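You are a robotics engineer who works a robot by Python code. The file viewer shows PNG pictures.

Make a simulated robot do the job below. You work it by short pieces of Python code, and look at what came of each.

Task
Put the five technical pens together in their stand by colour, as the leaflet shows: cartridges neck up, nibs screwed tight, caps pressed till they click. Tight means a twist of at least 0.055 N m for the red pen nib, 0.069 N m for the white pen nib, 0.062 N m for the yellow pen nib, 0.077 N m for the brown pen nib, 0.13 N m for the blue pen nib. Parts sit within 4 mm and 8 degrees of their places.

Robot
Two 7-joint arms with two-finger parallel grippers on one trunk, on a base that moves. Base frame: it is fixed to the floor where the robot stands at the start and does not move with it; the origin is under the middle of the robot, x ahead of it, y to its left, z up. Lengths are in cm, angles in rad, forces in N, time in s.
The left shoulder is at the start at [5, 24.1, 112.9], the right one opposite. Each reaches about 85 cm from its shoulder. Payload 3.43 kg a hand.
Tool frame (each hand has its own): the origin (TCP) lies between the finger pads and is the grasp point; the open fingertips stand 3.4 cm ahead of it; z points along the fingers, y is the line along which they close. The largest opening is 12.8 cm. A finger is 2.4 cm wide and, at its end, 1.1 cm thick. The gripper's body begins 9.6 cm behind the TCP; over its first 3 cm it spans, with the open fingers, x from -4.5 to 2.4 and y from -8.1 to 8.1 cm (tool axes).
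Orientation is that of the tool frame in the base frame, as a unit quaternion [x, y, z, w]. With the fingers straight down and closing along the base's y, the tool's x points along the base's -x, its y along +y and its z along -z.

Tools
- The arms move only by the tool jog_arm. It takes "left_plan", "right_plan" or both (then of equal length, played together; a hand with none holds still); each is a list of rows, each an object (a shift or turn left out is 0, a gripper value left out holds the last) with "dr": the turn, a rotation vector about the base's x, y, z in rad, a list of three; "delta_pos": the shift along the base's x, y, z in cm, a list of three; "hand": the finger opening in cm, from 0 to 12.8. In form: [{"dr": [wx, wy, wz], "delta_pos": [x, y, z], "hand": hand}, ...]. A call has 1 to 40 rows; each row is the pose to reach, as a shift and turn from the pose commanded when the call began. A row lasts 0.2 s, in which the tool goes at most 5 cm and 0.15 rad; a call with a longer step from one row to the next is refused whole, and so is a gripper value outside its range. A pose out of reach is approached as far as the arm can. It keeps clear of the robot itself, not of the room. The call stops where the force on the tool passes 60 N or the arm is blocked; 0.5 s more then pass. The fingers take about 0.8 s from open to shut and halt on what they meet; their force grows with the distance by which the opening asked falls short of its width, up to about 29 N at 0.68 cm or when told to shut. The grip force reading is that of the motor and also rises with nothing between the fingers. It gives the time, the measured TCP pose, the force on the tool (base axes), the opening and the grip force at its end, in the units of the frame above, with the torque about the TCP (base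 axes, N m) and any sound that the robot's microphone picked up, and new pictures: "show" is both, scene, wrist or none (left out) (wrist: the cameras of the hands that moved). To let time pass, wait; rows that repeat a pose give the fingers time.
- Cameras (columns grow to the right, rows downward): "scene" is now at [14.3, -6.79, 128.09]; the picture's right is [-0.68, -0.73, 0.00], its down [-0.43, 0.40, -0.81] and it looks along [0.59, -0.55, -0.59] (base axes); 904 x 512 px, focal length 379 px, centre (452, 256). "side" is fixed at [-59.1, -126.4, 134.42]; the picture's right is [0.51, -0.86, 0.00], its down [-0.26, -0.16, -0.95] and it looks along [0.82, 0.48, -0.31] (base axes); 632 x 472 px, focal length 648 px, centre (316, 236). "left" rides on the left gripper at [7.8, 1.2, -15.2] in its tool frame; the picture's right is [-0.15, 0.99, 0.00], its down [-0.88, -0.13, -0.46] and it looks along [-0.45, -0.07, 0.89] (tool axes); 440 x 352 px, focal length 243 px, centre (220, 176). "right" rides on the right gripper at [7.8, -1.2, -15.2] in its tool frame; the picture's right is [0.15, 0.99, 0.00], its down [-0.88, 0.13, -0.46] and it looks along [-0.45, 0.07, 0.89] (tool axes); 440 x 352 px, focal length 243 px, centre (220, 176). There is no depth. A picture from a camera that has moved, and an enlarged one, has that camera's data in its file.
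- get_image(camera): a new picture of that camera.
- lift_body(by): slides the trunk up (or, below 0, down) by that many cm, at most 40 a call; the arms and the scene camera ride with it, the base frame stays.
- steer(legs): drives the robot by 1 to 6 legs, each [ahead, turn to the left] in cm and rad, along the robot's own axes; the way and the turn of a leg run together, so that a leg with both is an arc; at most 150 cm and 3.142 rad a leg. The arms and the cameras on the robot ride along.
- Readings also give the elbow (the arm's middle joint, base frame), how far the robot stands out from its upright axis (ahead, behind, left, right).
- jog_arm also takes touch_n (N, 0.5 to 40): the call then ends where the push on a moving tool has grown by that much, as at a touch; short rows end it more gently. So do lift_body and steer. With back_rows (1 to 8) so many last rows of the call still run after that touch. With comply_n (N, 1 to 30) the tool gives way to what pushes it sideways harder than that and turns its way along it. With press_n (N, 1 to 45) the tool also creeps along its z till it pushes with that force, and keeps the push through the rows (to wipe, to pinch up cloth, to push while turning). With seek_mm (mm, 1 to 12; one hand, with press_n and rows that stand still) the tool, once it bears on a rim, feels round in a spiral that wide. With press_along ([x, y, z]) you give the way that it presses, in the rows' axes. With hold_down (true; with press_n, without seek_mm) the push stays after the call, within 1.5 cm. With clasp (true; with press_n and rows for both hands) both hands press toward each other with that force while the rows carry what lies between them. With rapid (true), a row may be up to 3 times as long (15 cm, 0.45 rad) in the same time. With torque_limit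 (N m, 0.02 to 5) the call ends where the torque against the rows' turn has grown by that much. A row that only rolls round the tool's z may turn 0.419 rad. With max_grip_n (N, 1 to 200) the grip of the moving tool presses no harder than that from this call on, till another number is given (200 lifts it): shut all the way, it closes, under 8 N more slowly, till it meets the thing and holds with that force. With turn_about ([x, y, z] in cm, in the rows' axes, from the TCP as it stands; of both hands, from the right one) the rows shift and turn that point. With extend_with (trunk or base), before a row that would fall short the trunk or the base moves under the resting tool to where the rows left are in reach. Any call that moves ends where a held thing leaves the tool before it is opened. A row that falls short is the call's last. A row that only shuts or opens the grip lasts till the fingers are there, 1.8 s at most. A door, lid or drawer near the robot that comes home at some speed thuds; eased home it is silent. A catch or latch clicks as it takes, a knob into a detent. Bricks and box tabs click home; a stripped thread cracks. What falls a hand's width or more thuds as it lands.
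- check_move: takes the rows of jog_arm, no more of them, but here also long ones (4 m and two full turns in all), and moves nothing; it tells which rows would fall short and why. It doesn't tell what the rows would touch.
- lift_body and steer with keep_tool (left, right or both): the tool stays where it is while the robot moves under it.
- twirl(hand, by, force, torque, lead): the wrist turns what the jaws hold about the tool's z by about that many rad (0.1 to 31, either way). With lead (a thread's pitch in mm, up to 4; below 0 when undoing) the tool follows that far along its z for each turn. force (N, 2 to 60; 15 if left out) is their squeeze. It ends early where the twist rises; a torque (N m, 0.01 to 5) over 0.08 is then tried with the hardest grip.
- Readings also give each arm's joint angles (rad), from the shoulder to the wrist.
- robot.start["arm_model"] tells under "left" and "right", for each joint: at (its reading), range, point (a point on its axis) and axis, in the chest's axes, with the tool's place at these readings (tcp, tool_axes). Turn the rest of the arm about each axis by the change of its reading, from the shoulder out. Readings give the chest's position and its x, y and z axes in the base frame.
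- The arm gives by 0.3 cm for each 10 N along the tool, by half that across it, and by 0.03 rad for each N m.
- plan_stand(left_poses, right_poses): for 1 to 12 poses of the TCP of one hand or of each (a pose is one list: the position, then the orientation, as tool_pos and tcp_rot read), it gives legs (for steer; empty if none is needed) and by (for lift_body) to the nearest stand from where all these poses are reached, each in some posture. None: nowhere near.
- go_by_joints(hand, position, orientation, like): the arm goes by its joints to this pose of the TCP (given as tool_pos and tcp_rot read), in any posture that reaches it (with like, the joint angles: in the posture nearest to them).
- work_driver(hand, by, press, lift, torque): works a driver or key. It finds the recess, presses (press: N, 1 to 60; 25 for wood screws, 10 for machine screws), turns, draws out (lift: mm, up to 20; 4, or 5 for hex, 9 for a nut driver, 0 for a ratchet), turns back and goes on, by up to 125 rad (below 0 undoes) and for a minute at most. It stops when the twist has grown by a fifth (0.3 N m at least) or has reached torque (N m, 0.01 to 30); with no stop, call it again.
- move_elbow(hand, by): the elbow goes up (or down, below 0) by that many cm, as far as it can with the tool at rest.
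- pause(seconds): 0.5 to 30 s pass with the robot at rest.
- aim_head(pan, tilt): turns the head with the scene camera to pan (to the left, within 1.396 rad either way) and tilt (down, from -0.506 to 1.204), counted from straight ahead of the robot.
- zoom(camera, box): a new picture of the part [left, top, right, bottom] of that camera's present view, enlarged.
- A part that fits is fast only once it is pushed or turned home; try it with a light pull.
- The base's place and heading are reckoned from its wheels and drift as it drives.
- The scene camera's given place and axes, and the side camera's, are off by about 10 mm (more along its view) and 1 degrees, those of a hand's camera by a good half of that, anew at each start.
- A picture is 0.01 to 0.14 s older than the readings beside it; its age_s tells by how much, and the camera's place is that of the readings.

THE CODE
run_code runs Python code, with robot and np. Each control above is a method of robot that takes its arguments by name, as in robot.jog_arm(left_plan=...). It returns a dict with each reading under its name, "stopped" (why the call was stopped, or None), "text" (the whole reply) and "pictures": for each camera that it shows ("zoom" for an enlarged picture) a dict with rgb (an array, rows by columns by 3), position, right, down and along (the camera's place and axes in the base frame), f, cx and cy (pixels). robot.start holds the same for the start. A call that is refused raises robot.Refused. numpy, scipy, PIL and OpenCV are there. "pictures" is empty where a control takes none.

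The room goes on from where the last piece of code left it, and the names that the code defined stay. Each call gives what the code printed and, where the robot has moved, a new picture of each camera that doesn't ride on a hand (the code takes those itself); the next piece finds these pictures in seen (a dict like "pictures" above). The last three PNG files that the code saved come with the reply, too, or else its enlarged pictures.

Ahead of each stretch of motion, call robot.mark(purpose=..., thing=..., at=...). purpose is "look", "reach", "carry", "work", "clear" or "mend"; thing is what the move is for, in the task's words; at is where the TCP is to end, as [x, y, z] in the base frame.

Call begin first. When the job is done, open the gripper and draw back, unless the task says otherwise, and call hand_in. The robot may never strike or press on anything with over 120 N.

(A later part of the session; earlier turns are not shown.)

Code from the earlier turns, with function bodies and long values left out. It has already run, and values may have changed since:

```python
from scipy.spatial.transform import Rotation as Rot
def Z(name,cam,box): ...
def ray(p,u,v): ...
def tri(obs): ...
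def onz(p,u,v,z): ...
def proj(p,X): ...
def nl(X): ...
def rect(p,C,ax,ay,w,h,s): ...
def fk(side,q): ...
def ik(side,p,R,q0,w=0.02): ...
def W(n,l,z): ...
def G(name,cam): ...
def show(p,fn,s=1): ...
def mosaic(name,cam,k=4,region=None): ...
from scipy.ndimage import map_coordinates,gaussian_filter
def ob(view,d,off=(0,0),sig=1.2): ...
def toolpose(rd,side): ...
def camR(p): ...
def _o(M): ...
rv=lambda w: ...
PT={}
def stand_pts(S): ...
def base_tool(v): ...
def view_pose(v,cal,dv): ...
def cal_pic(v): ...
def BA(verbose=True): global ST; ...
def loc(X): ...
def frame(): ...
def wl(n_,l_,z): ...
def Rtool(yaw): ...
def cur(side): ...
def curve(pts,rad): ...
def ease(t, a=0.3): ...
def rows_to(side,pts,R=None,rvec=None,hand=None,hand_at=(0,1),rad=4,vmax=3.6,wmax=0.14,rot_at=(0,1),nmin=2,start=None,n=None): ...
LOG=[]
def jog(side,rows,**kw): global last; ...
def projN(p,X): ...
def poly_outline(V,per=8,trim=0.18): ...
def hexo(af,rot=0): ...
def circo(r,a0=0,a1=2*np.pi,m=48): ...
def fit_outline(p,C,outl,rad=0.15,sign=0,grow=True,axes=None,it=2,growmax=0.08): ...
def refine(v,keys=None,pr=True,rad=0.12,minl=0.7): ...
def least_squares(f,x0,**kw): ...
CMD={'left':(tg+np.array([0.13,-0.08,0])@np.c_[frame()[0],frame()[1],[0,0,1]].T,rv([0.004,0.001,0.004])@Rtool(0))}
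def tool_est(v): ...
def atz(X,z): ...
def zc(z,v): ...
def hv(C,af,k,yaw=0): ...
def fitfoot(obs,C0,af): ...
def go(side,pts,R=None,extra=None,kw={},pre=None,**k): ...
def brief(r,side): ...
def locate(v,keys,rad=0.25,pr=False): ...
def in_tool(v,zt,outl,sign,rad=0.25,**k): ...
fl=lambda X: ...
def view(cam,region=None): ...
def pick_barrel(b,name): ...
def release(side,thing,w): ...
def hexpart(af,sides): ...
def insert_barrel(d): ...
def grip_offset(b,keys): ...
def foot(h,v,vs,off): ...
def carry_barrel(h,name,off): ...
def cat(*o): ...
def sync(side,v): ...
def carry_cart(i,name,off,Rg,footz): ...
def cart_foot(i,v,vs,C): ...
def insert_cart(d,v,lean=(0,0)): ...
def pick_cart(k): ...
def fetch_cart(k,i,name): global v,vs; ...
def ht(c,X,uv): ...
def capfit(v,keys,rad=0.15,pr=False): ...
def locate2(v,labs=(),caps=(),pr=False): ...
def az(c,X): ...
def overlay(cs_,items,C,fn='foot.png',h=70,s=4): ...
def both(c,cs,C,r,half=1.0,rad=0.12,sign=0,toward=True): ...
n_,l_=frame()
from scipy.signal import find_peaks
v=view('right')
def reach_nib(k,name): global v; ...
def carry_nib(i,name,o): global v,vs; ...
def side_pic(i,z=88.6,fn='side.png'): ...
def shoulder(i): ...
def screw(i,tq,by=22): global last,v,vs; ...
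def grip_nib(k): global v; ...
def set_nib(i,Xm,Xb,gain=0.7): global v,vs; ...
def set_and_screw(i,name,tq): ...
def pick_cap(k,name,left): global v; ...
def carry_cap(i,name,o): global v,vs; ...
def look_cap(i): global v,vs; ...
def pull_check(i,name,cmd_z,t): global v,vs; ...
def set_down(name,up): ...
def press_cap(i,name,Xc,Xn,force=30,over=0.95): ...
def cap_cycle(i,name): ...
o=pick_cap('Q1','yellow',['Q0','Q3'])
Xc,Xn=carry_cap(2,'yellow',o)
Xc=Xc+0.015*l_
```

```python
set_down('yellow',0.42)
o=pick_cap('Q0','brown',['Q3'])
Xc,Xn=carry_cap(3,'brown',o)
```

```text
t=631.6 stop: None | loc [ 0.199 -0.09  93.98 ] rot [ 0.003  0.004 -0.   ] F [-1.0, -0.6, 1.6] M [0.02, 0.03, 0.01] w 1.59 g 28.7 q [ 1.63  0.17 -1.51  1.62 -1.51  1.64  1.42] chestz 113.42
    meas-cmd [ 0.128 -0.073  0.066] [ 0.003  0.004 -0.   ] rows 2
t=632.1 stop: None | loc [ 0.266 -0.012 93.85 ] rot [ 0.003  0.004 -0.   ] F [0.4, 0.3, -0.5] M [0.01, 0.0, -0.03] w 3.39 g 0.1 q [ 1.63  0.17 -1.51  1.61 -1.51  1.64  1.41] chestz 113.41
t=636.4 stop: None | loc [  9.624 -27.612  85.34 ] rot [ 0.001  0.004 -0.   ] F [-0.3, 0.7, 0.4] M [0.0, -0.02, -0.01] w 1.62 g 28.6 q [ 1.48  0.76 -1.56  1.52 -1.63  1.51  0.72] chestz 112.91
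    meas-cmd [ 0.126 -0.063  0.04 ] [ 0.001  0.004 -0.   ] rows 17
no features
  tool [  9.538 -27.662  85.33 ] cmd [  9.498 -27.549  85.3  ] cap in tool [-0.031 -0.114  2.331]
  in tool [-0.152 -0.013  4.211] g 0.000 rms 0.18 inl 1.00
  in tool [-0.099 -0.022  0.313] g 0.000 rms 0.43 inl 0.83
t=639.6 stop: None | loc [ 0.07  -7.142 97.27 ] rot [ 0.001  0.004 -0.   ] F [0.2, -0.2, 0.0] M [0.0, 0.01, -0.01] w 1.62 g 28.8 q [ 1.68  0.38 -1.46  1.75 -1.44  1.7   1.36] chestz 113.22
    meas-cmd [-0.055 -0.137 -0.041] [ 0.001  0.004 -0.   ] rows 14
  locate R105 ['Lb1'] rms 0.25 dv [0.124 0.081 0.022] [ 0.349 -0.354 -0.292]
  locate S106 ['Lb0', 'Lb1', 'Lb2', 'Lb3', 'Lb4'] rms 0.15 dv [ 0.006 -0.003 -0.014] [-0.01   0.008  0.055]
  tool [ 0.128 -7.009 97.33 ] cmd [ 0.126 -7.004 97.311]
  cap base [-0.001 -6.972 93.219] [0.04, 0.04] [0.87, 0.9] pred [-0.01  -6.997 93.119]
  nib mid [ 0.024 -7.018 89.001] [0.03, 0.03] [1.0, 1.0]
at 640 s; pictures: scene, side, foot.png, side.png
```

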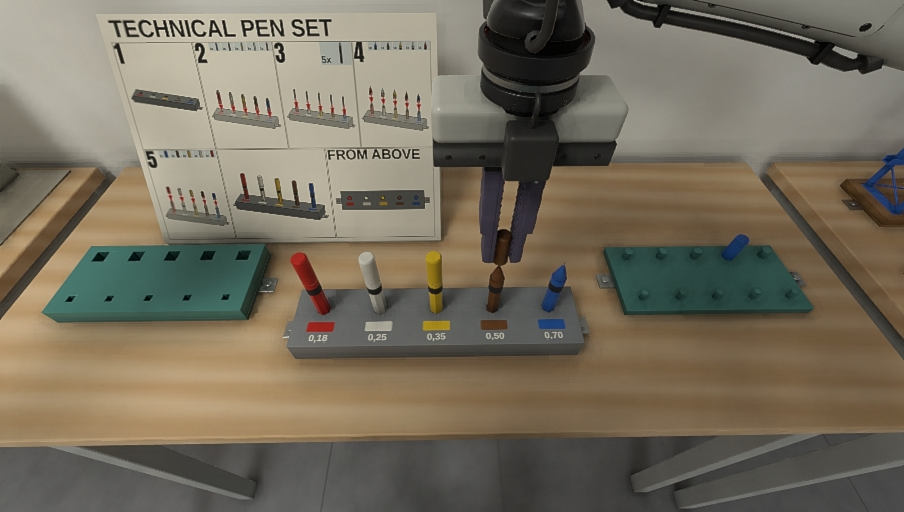

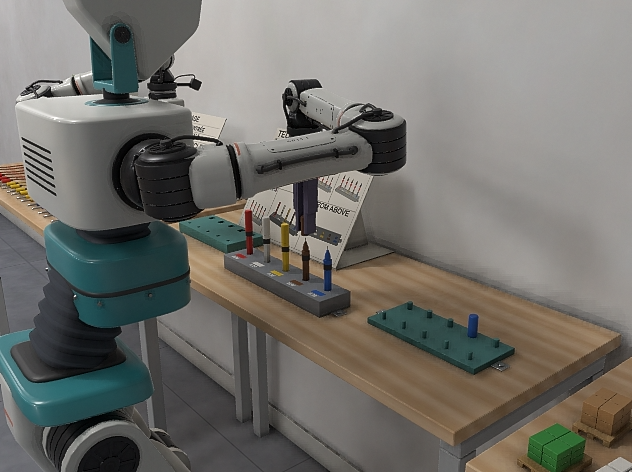

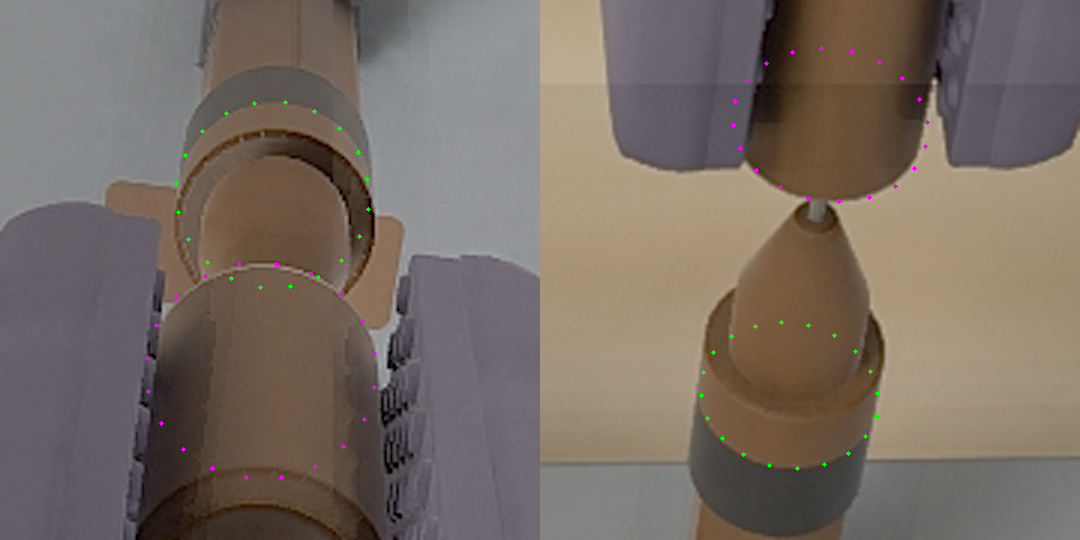

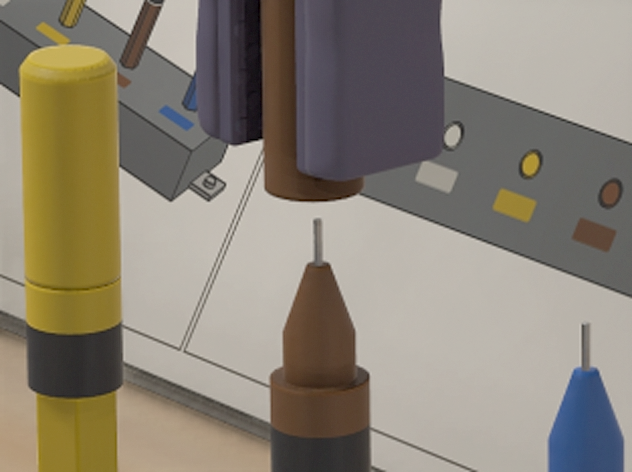

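```python
up=cap_cycle(3,'brown')
```

```text
t=643.1 stop: None | loc [ 0.229 -7.082 93.82 ] rot [ 0.001 -0.008 -0.002] F [-0.4, 0.3, 19.2] M [0.03, 0.19, 0.0] w 1.62 g 29.1 q [ 1.62  0.39 -1.5   1.78 -1.51  1.64  1.36] chestz 113.27
    ['heard: snap']
  locate R107 ['Lb1'] rms 0.13 dv [-0.011  0.055  0.033] [0.271 0.01  0.077]
  locate S108 ['Lb0', 'Lb1', 'Lb2', 'Lb3', 'Lb4'] rms 0.14 dv [ 0.008 -0.001 -0.012] [ 0.002 -0.017  0.066]
  tool [ 0.152 -7.032 93.84 ] cmd [ 0.139 -7.04  93.001]
  nib mid [-0.09  -6.963 89.224] [0.04, 0.04] [1.0, 1.0]
t=644.2 stop: None | loc [ 0.075 -7.097 94.46 ] rot [ 0.004 -0.001 -0.   ] F [-1.1, 1.1, -1.3] M [0.08, 0.13, 0.05] w 1.62 g 28.7 q [ 1.63  0.39 -1.49  1.77 -1.49  1.66  1.36] chestz 113.14
    meas-cmd [-0.064 -0.057  0.17 ] [ 0.004 -0.001 -0.   ] rows 4
  locate R109 ['Lb1'] rms 0.24 dv [ 0.137 -0.043 -0.043] [-0.286 -0.25  -0.39 ]
  locate S110 ['Lb0', 'Lb1', 'Lb2', 'Lb3', 'Lb4'] rms 0.15 dv [ 0.006 -0.002 -0.011] [-0.03   0.004  0.086]
  tool rose 0.57, pen rose 0.65 [0.08, 0.08] [1.0, 1.0]
at 644 s; pictures: scene, side, hand.png, head.png, side.png
```

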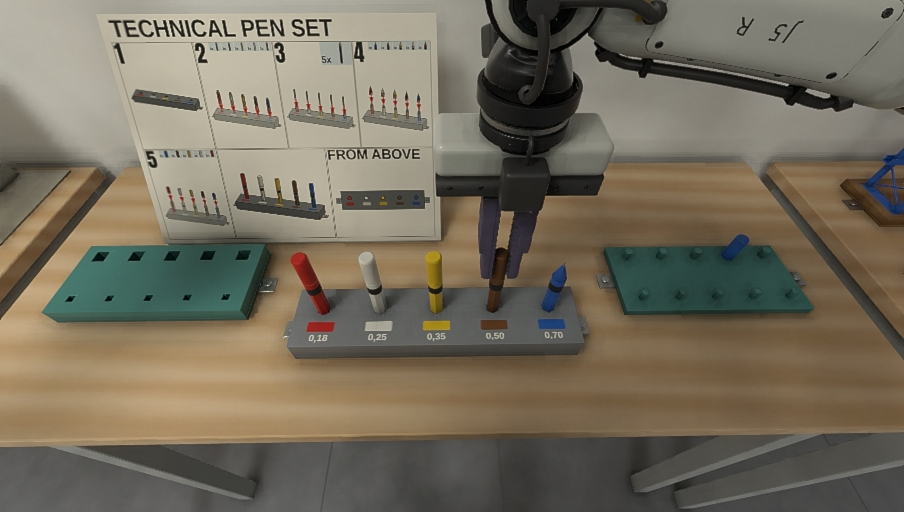

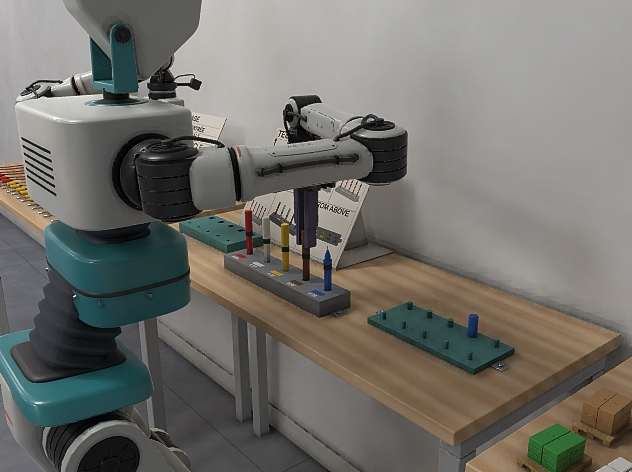

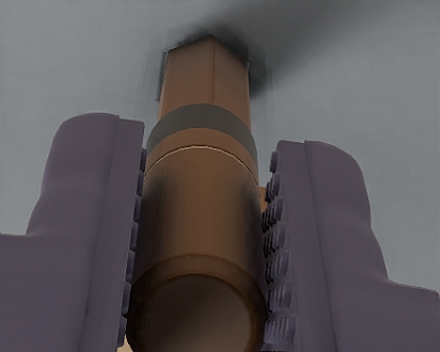

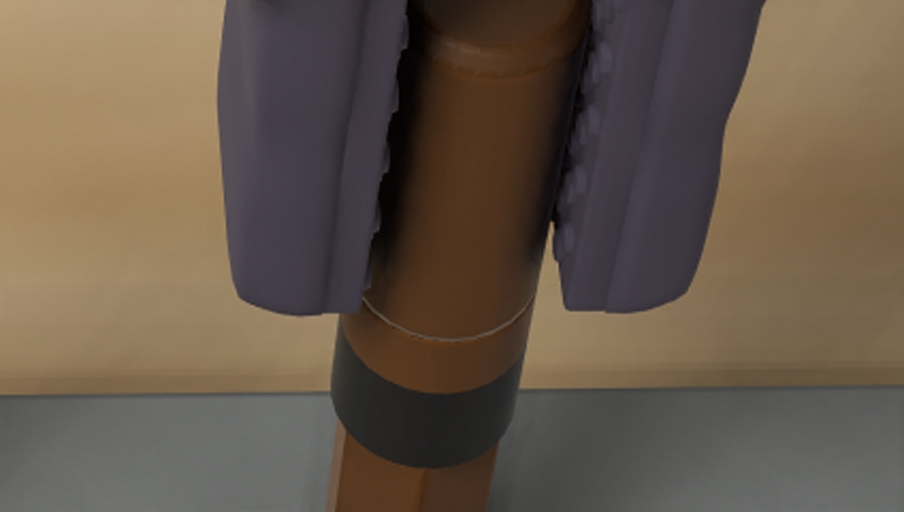

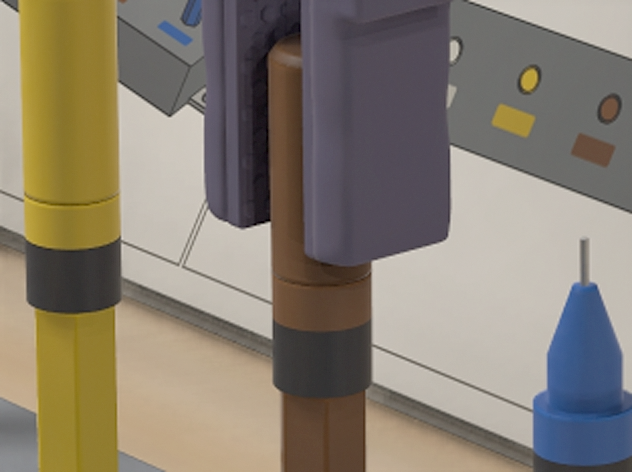

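```python
set_down('brown',0.5)
o=pick_cap('Q3','blue',[])
Xc,Xn=carry_cap(4,'blue',o)
```

```text
t=644.8 stop: None | loc [ 0.151 -7.101 93.9  ] rot [-0.001 -0.004 -0.   ] F [-0.6, 0.2, 4.4] M [0.04, 0.16, -0.02] w 1.62 g 29.7 q [ 1.63  0.39 -1.5   1.78 -1.5   1.65  1.36] chestz 113.15
    meas-cmd [ 0.012 -0.06   0.16 ] [-0.001 -0.004 -0.   ] rows 2
t=646.0 stop: None | loc [ 0.132 -7.108 93.91 ] rot [-0.001 -0.004 -0.   ] F [-0.2, 0.5, 0.0] M [0.0, -0.01, 0.0] w 3.4 g 0.2 q [ 1.63  0.39 -1.5   1.78 -1.5   1.65  1.36] chestz 113.14
t=650.7 stop: None | loc [  9.491 -42.736  85.24 ] rot [-0.001 -0.006 -0.   ] F [-0.9, -0.5, 1.0] M [0.02, -0.03, -0.02] w 1.61 g 28.8 q [ 1.45  0.99 -1.52  1.36 -1.63  1.5   0.33] chestz 112.93
    meas-cmd [ 0.007 -0.189 -0.06 ] [-0.001 -0.006 -0.   ] rows 19
  tool [  9.479 -42.692  85.275] cmd [  9.484 -42.548  85.3  ] cap in tool [-0.007 -0.143  2.275]
  in tool [-0.073 -0.027  4.155] g 0.000 rms 0.17 inl 1.00
  in tool [-0.023 -0.008  0.258] g 0.000 rms 0.31 inl 0.80
t=654.2 stop: None | loc [  0.058 -13.904  97.31 ] rot [-0.001 -0.006 -0.   ] F [0.0, -0.1, -0.6] M [-0.05, 0.02, 0.0] w 1.61 g 28.4 q [ 1.66  0.59 -1.44  1.87 -1.44  1.72  1.26] chestz 113.3
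    meas-cmd [0.009 0.104 0.055] [-0.001 -0.006 -0.   ] rows 16
  locate R112 ['Lb2'] rms 0.16 dv [0.066 0.041 0.011] [ 0.196 -0.234 -0.197]
  locate S113 ['Lb0', 'Lb1', 'Lb2', 'Lb3', 'Lb4'] rms 0.15 dv [ 0.007 -0.    -0.008] [ 0.003 -0.027  0.068]
  tool [  0.046 -13.891  97.35 ] cmd [  0.048 -14.009  97.255]
  cap base [  0.049 -13.833  93.314] [0.05, 0.05] [0.93, 0.7] pred [  0.021 -13.874  93.195]
  nib mid [  0.031 -14.027  88.991] [0.03, 0.03] [1.0, 1.0]
at 654 s; pictures: scene, side, foot.png, side.png
```

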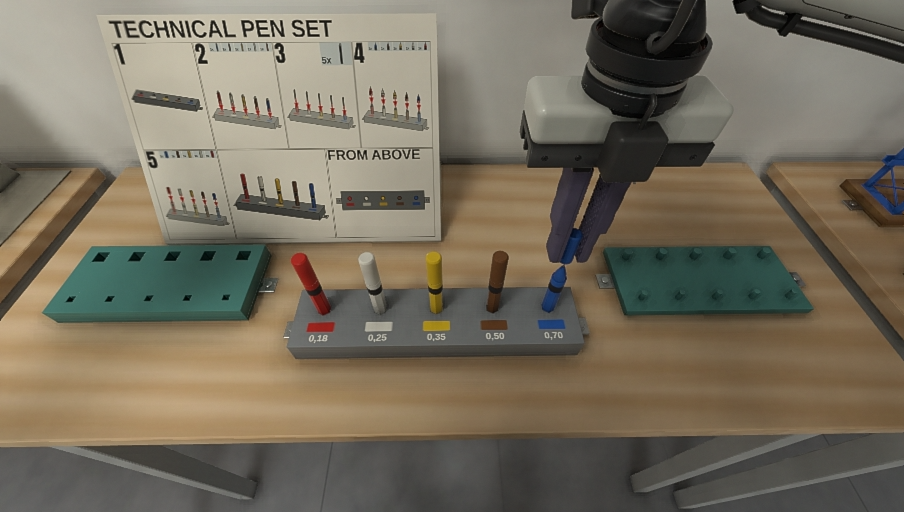

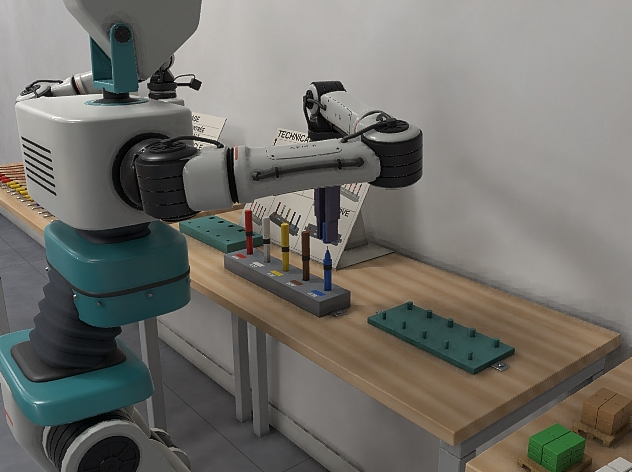

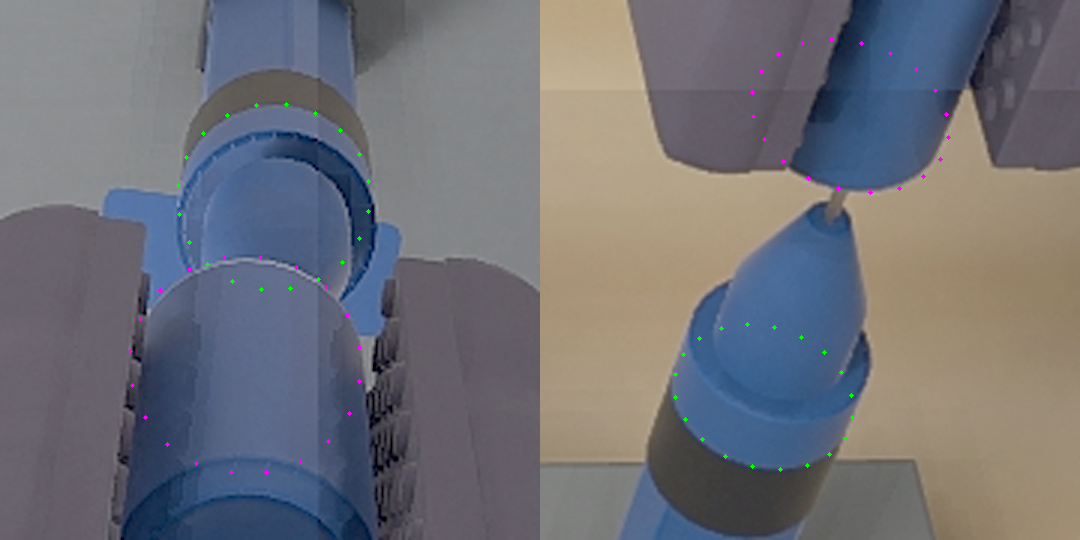

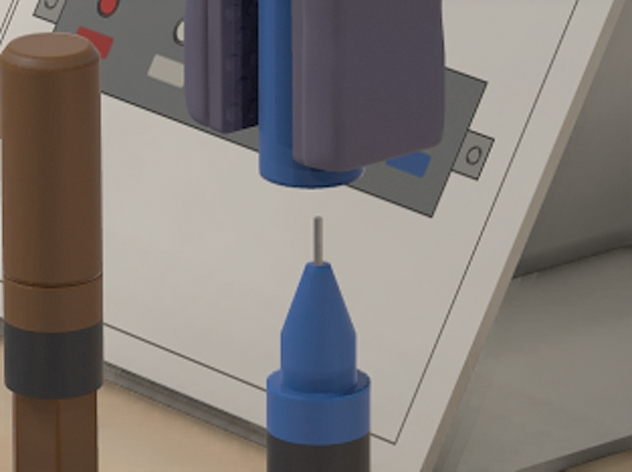

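```python
up=cap_cycle(4,'blue')
```

```text
t=657.7 stop: None | loc [  0.135 -14.11   93.73 ] rot [-0.002 -0.01   0.002] F [-1.6, -0.7, 20.7] M [0.03, 0.18, -0.01] w 1.6 g 28.8 q [ 1.6   0.6  -1.48  1.89 -1.52  1.66  1.26] chestz 113.3
    ['heard: snap']
  locate R114 ['Lb2'] rms 0.08 dv [-0.023  0.025  0.019] [0.145 0.052 0.106]
  locate S115 ['Lb0', 'Lb1', 'Lb2', 'Lb3', 'Lb4'] rms 0.15 dv [ 0.01  -0.005 -0.014] [-0.036 -0.034  0.057]
  tool [  0.108 -14.028  93.826] cmd [  0.019 -14.039  92.926]
  nib mid [  0.11  -13.979  88.958] [0.02, 0.02] [1.0, 1.0]
t=658.8 stop: None | loc [  0.064 -14.094  94.22 ] rot [ 0.002  0.002 -0.   ] F [-0.2, 0.5, -0.3] M [-0.02, -0.04, 0.0] w 1.6 g 29.1 q [ 1.61  0.6  -1.47  1.89 -1.5   1.68  1.25] chestz 113.3
    meas-cmd [ 0.046 -0.055 -0.056] [ 0.002  0.002 -0.   ] rows 4
  locate R116 ['Lb2'] rms 0.13 dv [ 0.07   0.016 -0.001] [ 0.043 -0.181 -0.228]
  locate S117 ['Lb0', 'Lb1', 'Lb2', 'Lb3', 'Lb4'] rms 0.15 dv [ 0.003 -0.002 -0.009] [-0.024  0.022  0.051]
  tool rose 0.31, pen rose 0.30 [0.01, 0.01] [1.0, 1.0]
at 659 s; pictures: scene, side, hand.png, head.png, side.png
```

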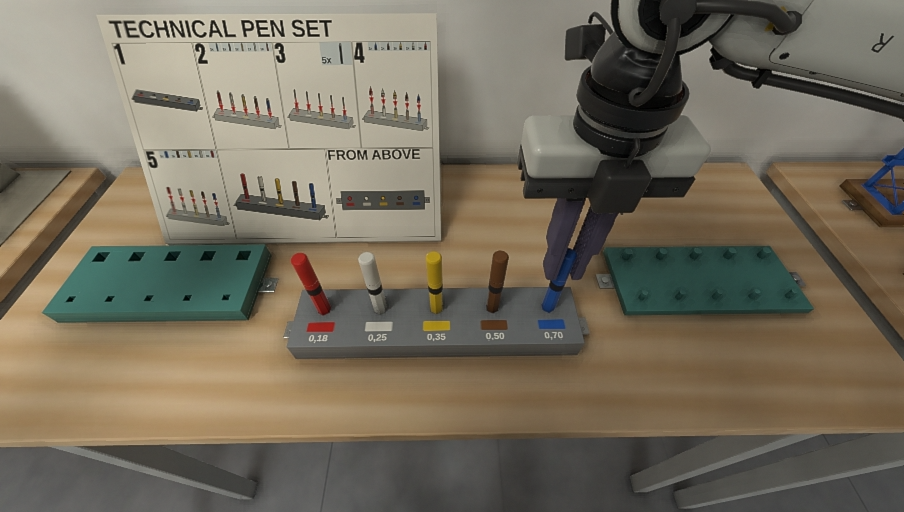

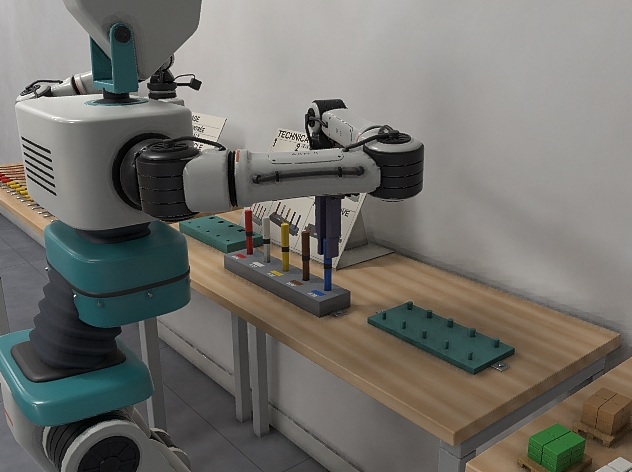

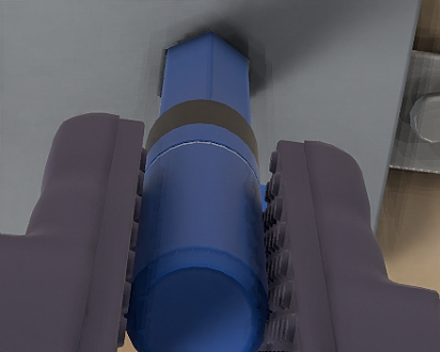

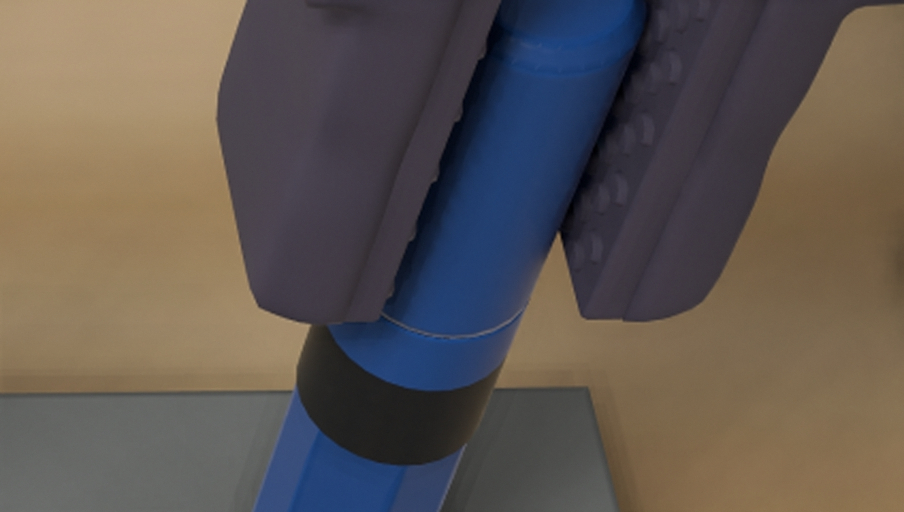

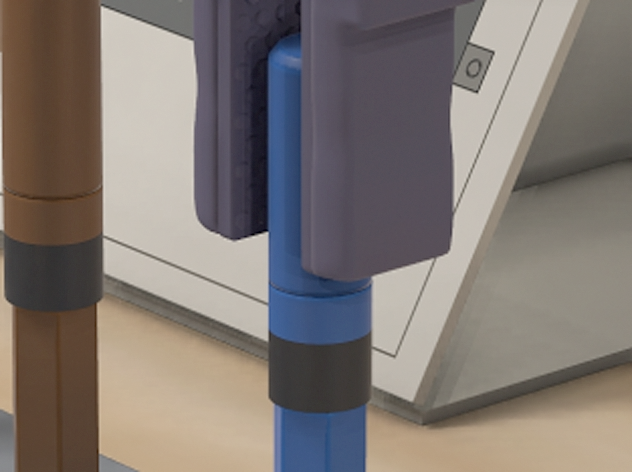

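```python
set_down('blue',0.38)
park=wl(-2,-36,101.5)
robot.mark(purpose='clear',thing='the finished pens',at=fl(park))
c0=CMD['right'][0]
rows=rows_to('right',[atz(c0,99.6),park],R=Rtool(0),rad=[(1.5,4)],hand=6.0,hand_at=(0.35,1),start=CMD['right'])
chk=robot.check_move(right_plan=rows)['text'];print(chk)
assert 'every row' in chk
r=go('right',[atz(c0,99.6),park],R=Rtool(0),rad=[(1.5,4)],hand=6.0,hand_at=(0.35,1))
vs=view('scene',[280,200,620,340]);locate2(vs,labs=['Lb%d'%j for j in range(5)]);cs=cal_pic(vs)
p=Z('z3','side',[225,195,355,305]);c3=zc('z3','D0a');show(p,'side.png',1.5)
for i in range(5):
    H=PT['H%d'%i];a0=az(cs,H)
    f=fit_outline(cs,atz(H,89.01),circo(0.84,a0-0.9,a0+0.9,30),rad=0.15,grow=False,growmax=0)
    g=fit_outline(cs,atz(H,93.68),circo(0.852,a0+np.pi-1.3,a0+np.pi+1.3,30),rad=0.25,grow=False,growmax=0)
    print(i,'collar',(loc(f['X'])-loc(H))[:2],f['inl'],'cap top',(loc(g['X'])-loc(H))[:2],g['inl'])
p=Z('z2','scene',[275,220,600,365]);show(p,'head.png',1.5)
print([l for r_ in LOG for l in r_['text'].split('\n') if l.startswith('heard')])
```

```text
t=659.5 stop: None | loc [  0.01  -13.976  93.82 ] rot [ 0.002 -0.    -0.   ] F [1.2, -1.4, 2.3] M [-0.02, -0.11, -0.01] w 1.6 g 29.6 q [ 1.6   0.6  -1.47  1.89 -1.51  1.67  1.26] chestz 113.32
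    meas-cmd [-0.009  0.063 -0.026] [ 0.002 -0.    -0.   ] rows 2
t=660.3 stop: None | loc [ -0.101 -14.081  93.76 ] rot [-0.    -0.002 -0.002] F [0.1, -0.3, 1.1] M [0.02, 0.03, 0.04] w 3.41 g 0.1 q [ 1.6   0.6  -1.47  1.9  -1.51  1.67  1.26] chestz 113.31
every row is in reach
t=662.9 stop: None | loc [ -2.097 -36.126 101.35 ] rot [ 0.001 -0.004 -0.002] F [-0.6, -0.7, -0.8] M [-0.01, 0.0, 0.02] w 5.99 g 0.1 q [ 1.69  1.18 -1.33  1.91 -1.41  1.88  0.72] chestz 113.48
    meas-cmd [-0.097 -0.126 -0.15 ] [ 0.001 -0.004 -0.002] rows 11
  locate S118 ['Lb0', 'Lb1', 'Lb2', 'Lb3', 'Lb4'] rms 0.15 dv [ 0.003 -0.004 -0.01 ] [-0.043  0.028  0.066]
0 collar [0.014 0.004] 1.0 cap top [-0.004  0.028] 0.7
1 collar [0.006 0.009] 1.0 cap top [-0.016  0.002] 0.8333333333333334
2 collar [0.007 0.017] 1.0 cap top [-0.032  0.012] 1.0
3 collar [0.035 0.014] 1.0 cap top [0.003 0.024] 0.9666666666666667
4 collar [-0.006 -0.013] 1.0 cap top [-0.026  0.009] 0.9333333333333333
['heard: snap', 'heard: snap', 'heard: snap', 'heard: snap', 'heard: snap']
at 663 s; pictures: scene, side, side.png, head.png
```

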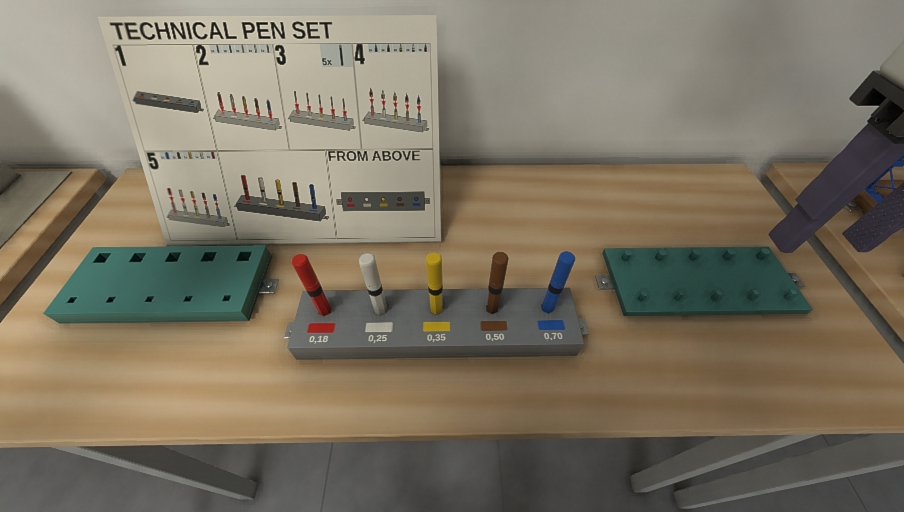

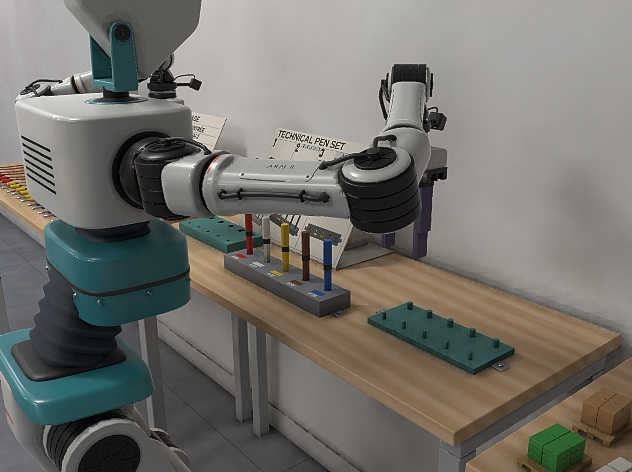

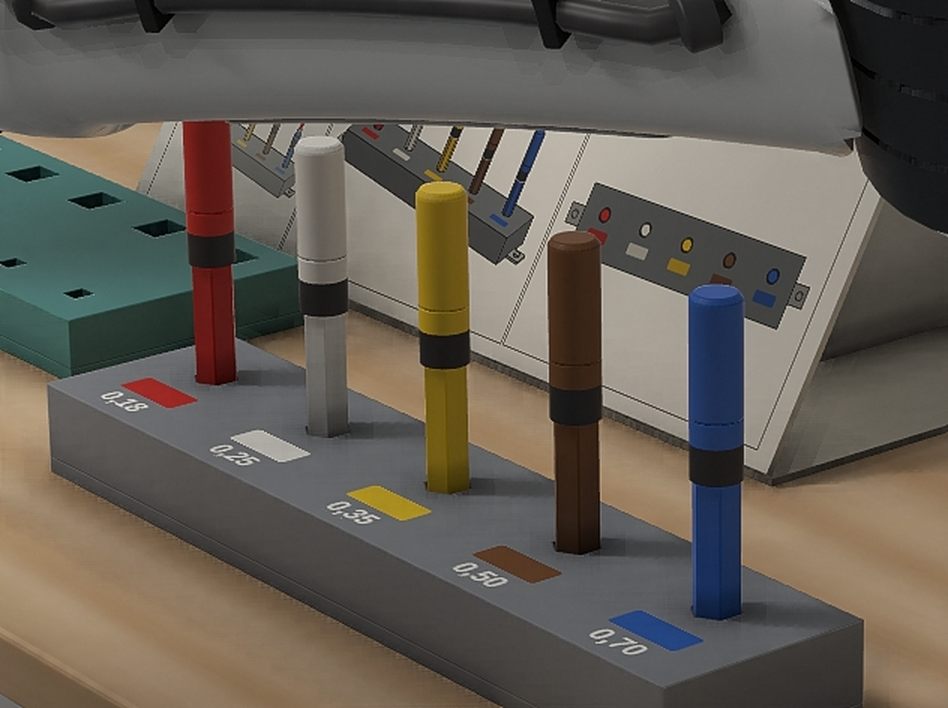

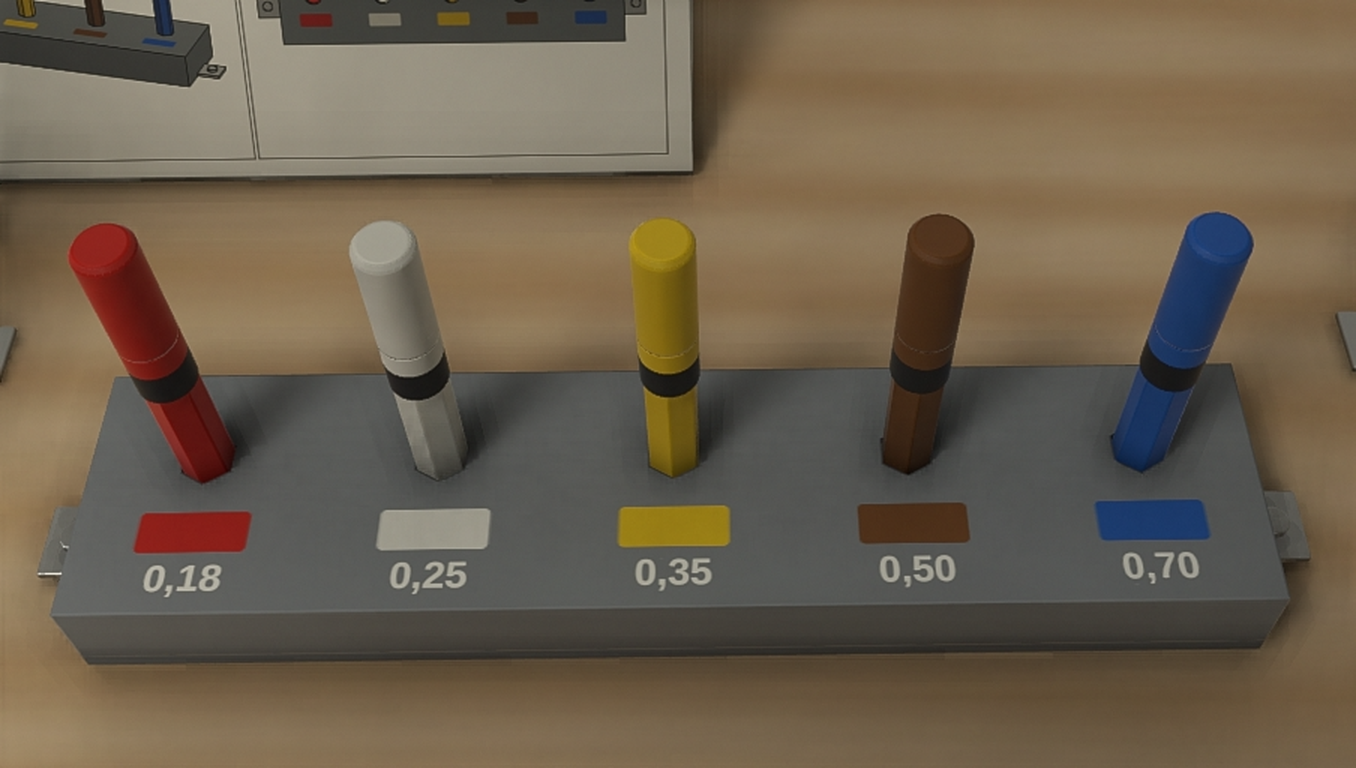

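```python
ims=[]
for i in range(5):
    H=PT['H%d'%i];u=proj(cs,atz(H,85))/4
    p=Z('zz','scene',[u[0]-32,u[1]-18,u[0]+32,u[1]+18]);c=zc('zz',vs)
    # rectify the near side of the barrel: columns = l, rows = z, on the plane of the near edge
    im=rect(c,atz(H-0.8*n_,85.0),-l_,np.array([0,0,-1.]),2.6,3.2,100)
    g=gaussian_filter(im.astype(float),(0,1.2,0))[30:260].mean(0);d=np.linalg.norm(np.diff(g,axis=0),axis=1)
    pk=find_peaks(d,prominence=0.5)[0];print(i,[(round((k+1-130)/100,3),round(float(d[k]),1)) for k in pk])
    for ph in (0,-6,-8):
        print('    yaw',ph,[round(float(-(loc((lambda o,dd:o+dd*((atz(H-0.8*n_,85)-o)@n_)/(dd@n_))(*ray(c,*proj(c,hv(atz(H,85),1.39,k,np.radians(ph))))))[1]-loc(H)[1])),3) for k in (1,2,3,4,5)])
    ims.append((255*(im/255.)**0.6).astype(np.uint8))
show(np.hstack(ims),'yaw.png')
```

```text
0 [(np.float64(-0.64), 2.3), (np.float64(-0.42), 15.2), (np.float64(-0.1), 9.8), (np.float64(-0.01), 1.9), (np.float64(0.79), 3.5), (np.float64(0.9), 3.8)]
    yaw 0 [0.085, -0.427, -0.002, 0.94, 1.408]
    yaw -6 [0.172, -0.416, -0.083, 0.852, 1.402]
    yaw -8 [0.202, -0.409, -0.108, 0.822, 1.398]
1 [(np.float64(-0.76), 2.6), (np.float64(-0.62), 2.5), (np.float64(-0.57), 22.4), (np.float64(-0.07), 8.2), (np.float64(0.0), 2.5), (np.float64(0.71), 3.3), (np.float64(0.91), 1.5), (np.float64(1.08), 9.9), (np.float64(1.12), 2.6), (np.float64(1.18), 3.4), (np.float64(1.27), 2.2)]
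    yaw 0 [-0.254, -0.544, -0.001, 0.823, 1.069]
    yaw -6 [-0.186, -0.553, -0.083, 0.756, 1.083]
    yaw -8 [-0.162, -0.554, -0.11, 0.732, 1.086]
2 [(np.float64(-0.85), 2.3), (np.float64(-0.7), 22.4), (np.float64(-0.08), 7.1), (np.float64(0.61), 2.8), (np.float64(0.67), 4.9), (np.float64(0.75), 20.6), (np.float64(0.89), 4.5)]
    yaw 0 [-0.593, -0.66, -0.0, 0.707, 0.73]
    yaw -6 [-0.544, -0.691, -0.084, 0.66, 0.764]
    yaw -8 [-0.526, -0.699, -0.111, 0.642, 0.774]
3 [(np.float64(-1.05), 2.4), (np.float64(-0.97), 4.5), (np.float64(-0.83), 10.4), (np.float64(-0.12), 2.0), (np.float64(-0.07), 2.8), (np.float64(-0.02), 2.4), (np.float64(0.53), 2.6), (np.float64(0.57), 9.3), (np.float64(0.61), 5.1), (np.float64(0.68), 3.5), (np.float64(0.74), 3.9)]
    yaw 0 [-0.932, -0.776, 0.001, 0.591, 0.391]
    yaw -6 [-0.901, -0.828, -0.084, 0.564, 0.446]
    yaw -8 [-0.89, -0.844, -0.113, 0.553, 0.462]
4 [(np.float64(-1.25), 5.2), (np.float64(-0.91), 3.7), (np.float64(-0.82), 1.3), (np.float64(0.06), 3.6), (np.float64(0.47), 6.1), (np.float64(0.51), 19.5), (np.float64(0.59), 6.5), (np.float64(0.72), 4.9)]
    yaw 0 [-1.27, -0.892, 0.001, 0.475, 0.052]
    yaw -6 [-1.259, -0.966, -0.085, 0.468, 0.127]
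    yaw -8 [-1.253, -0.989, -0.114, 0.463, 0.151]
at 663 s; pictures: yaw.png
```

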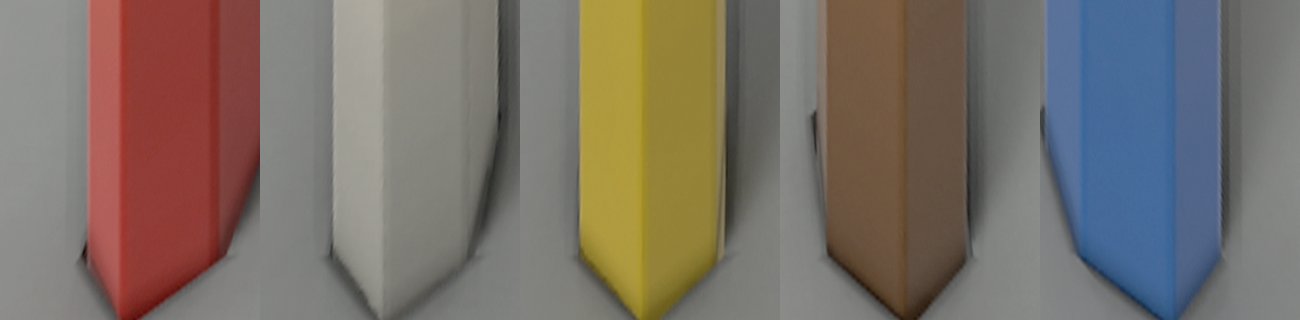

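Request:
hand_in()

```text
Handed in.
```

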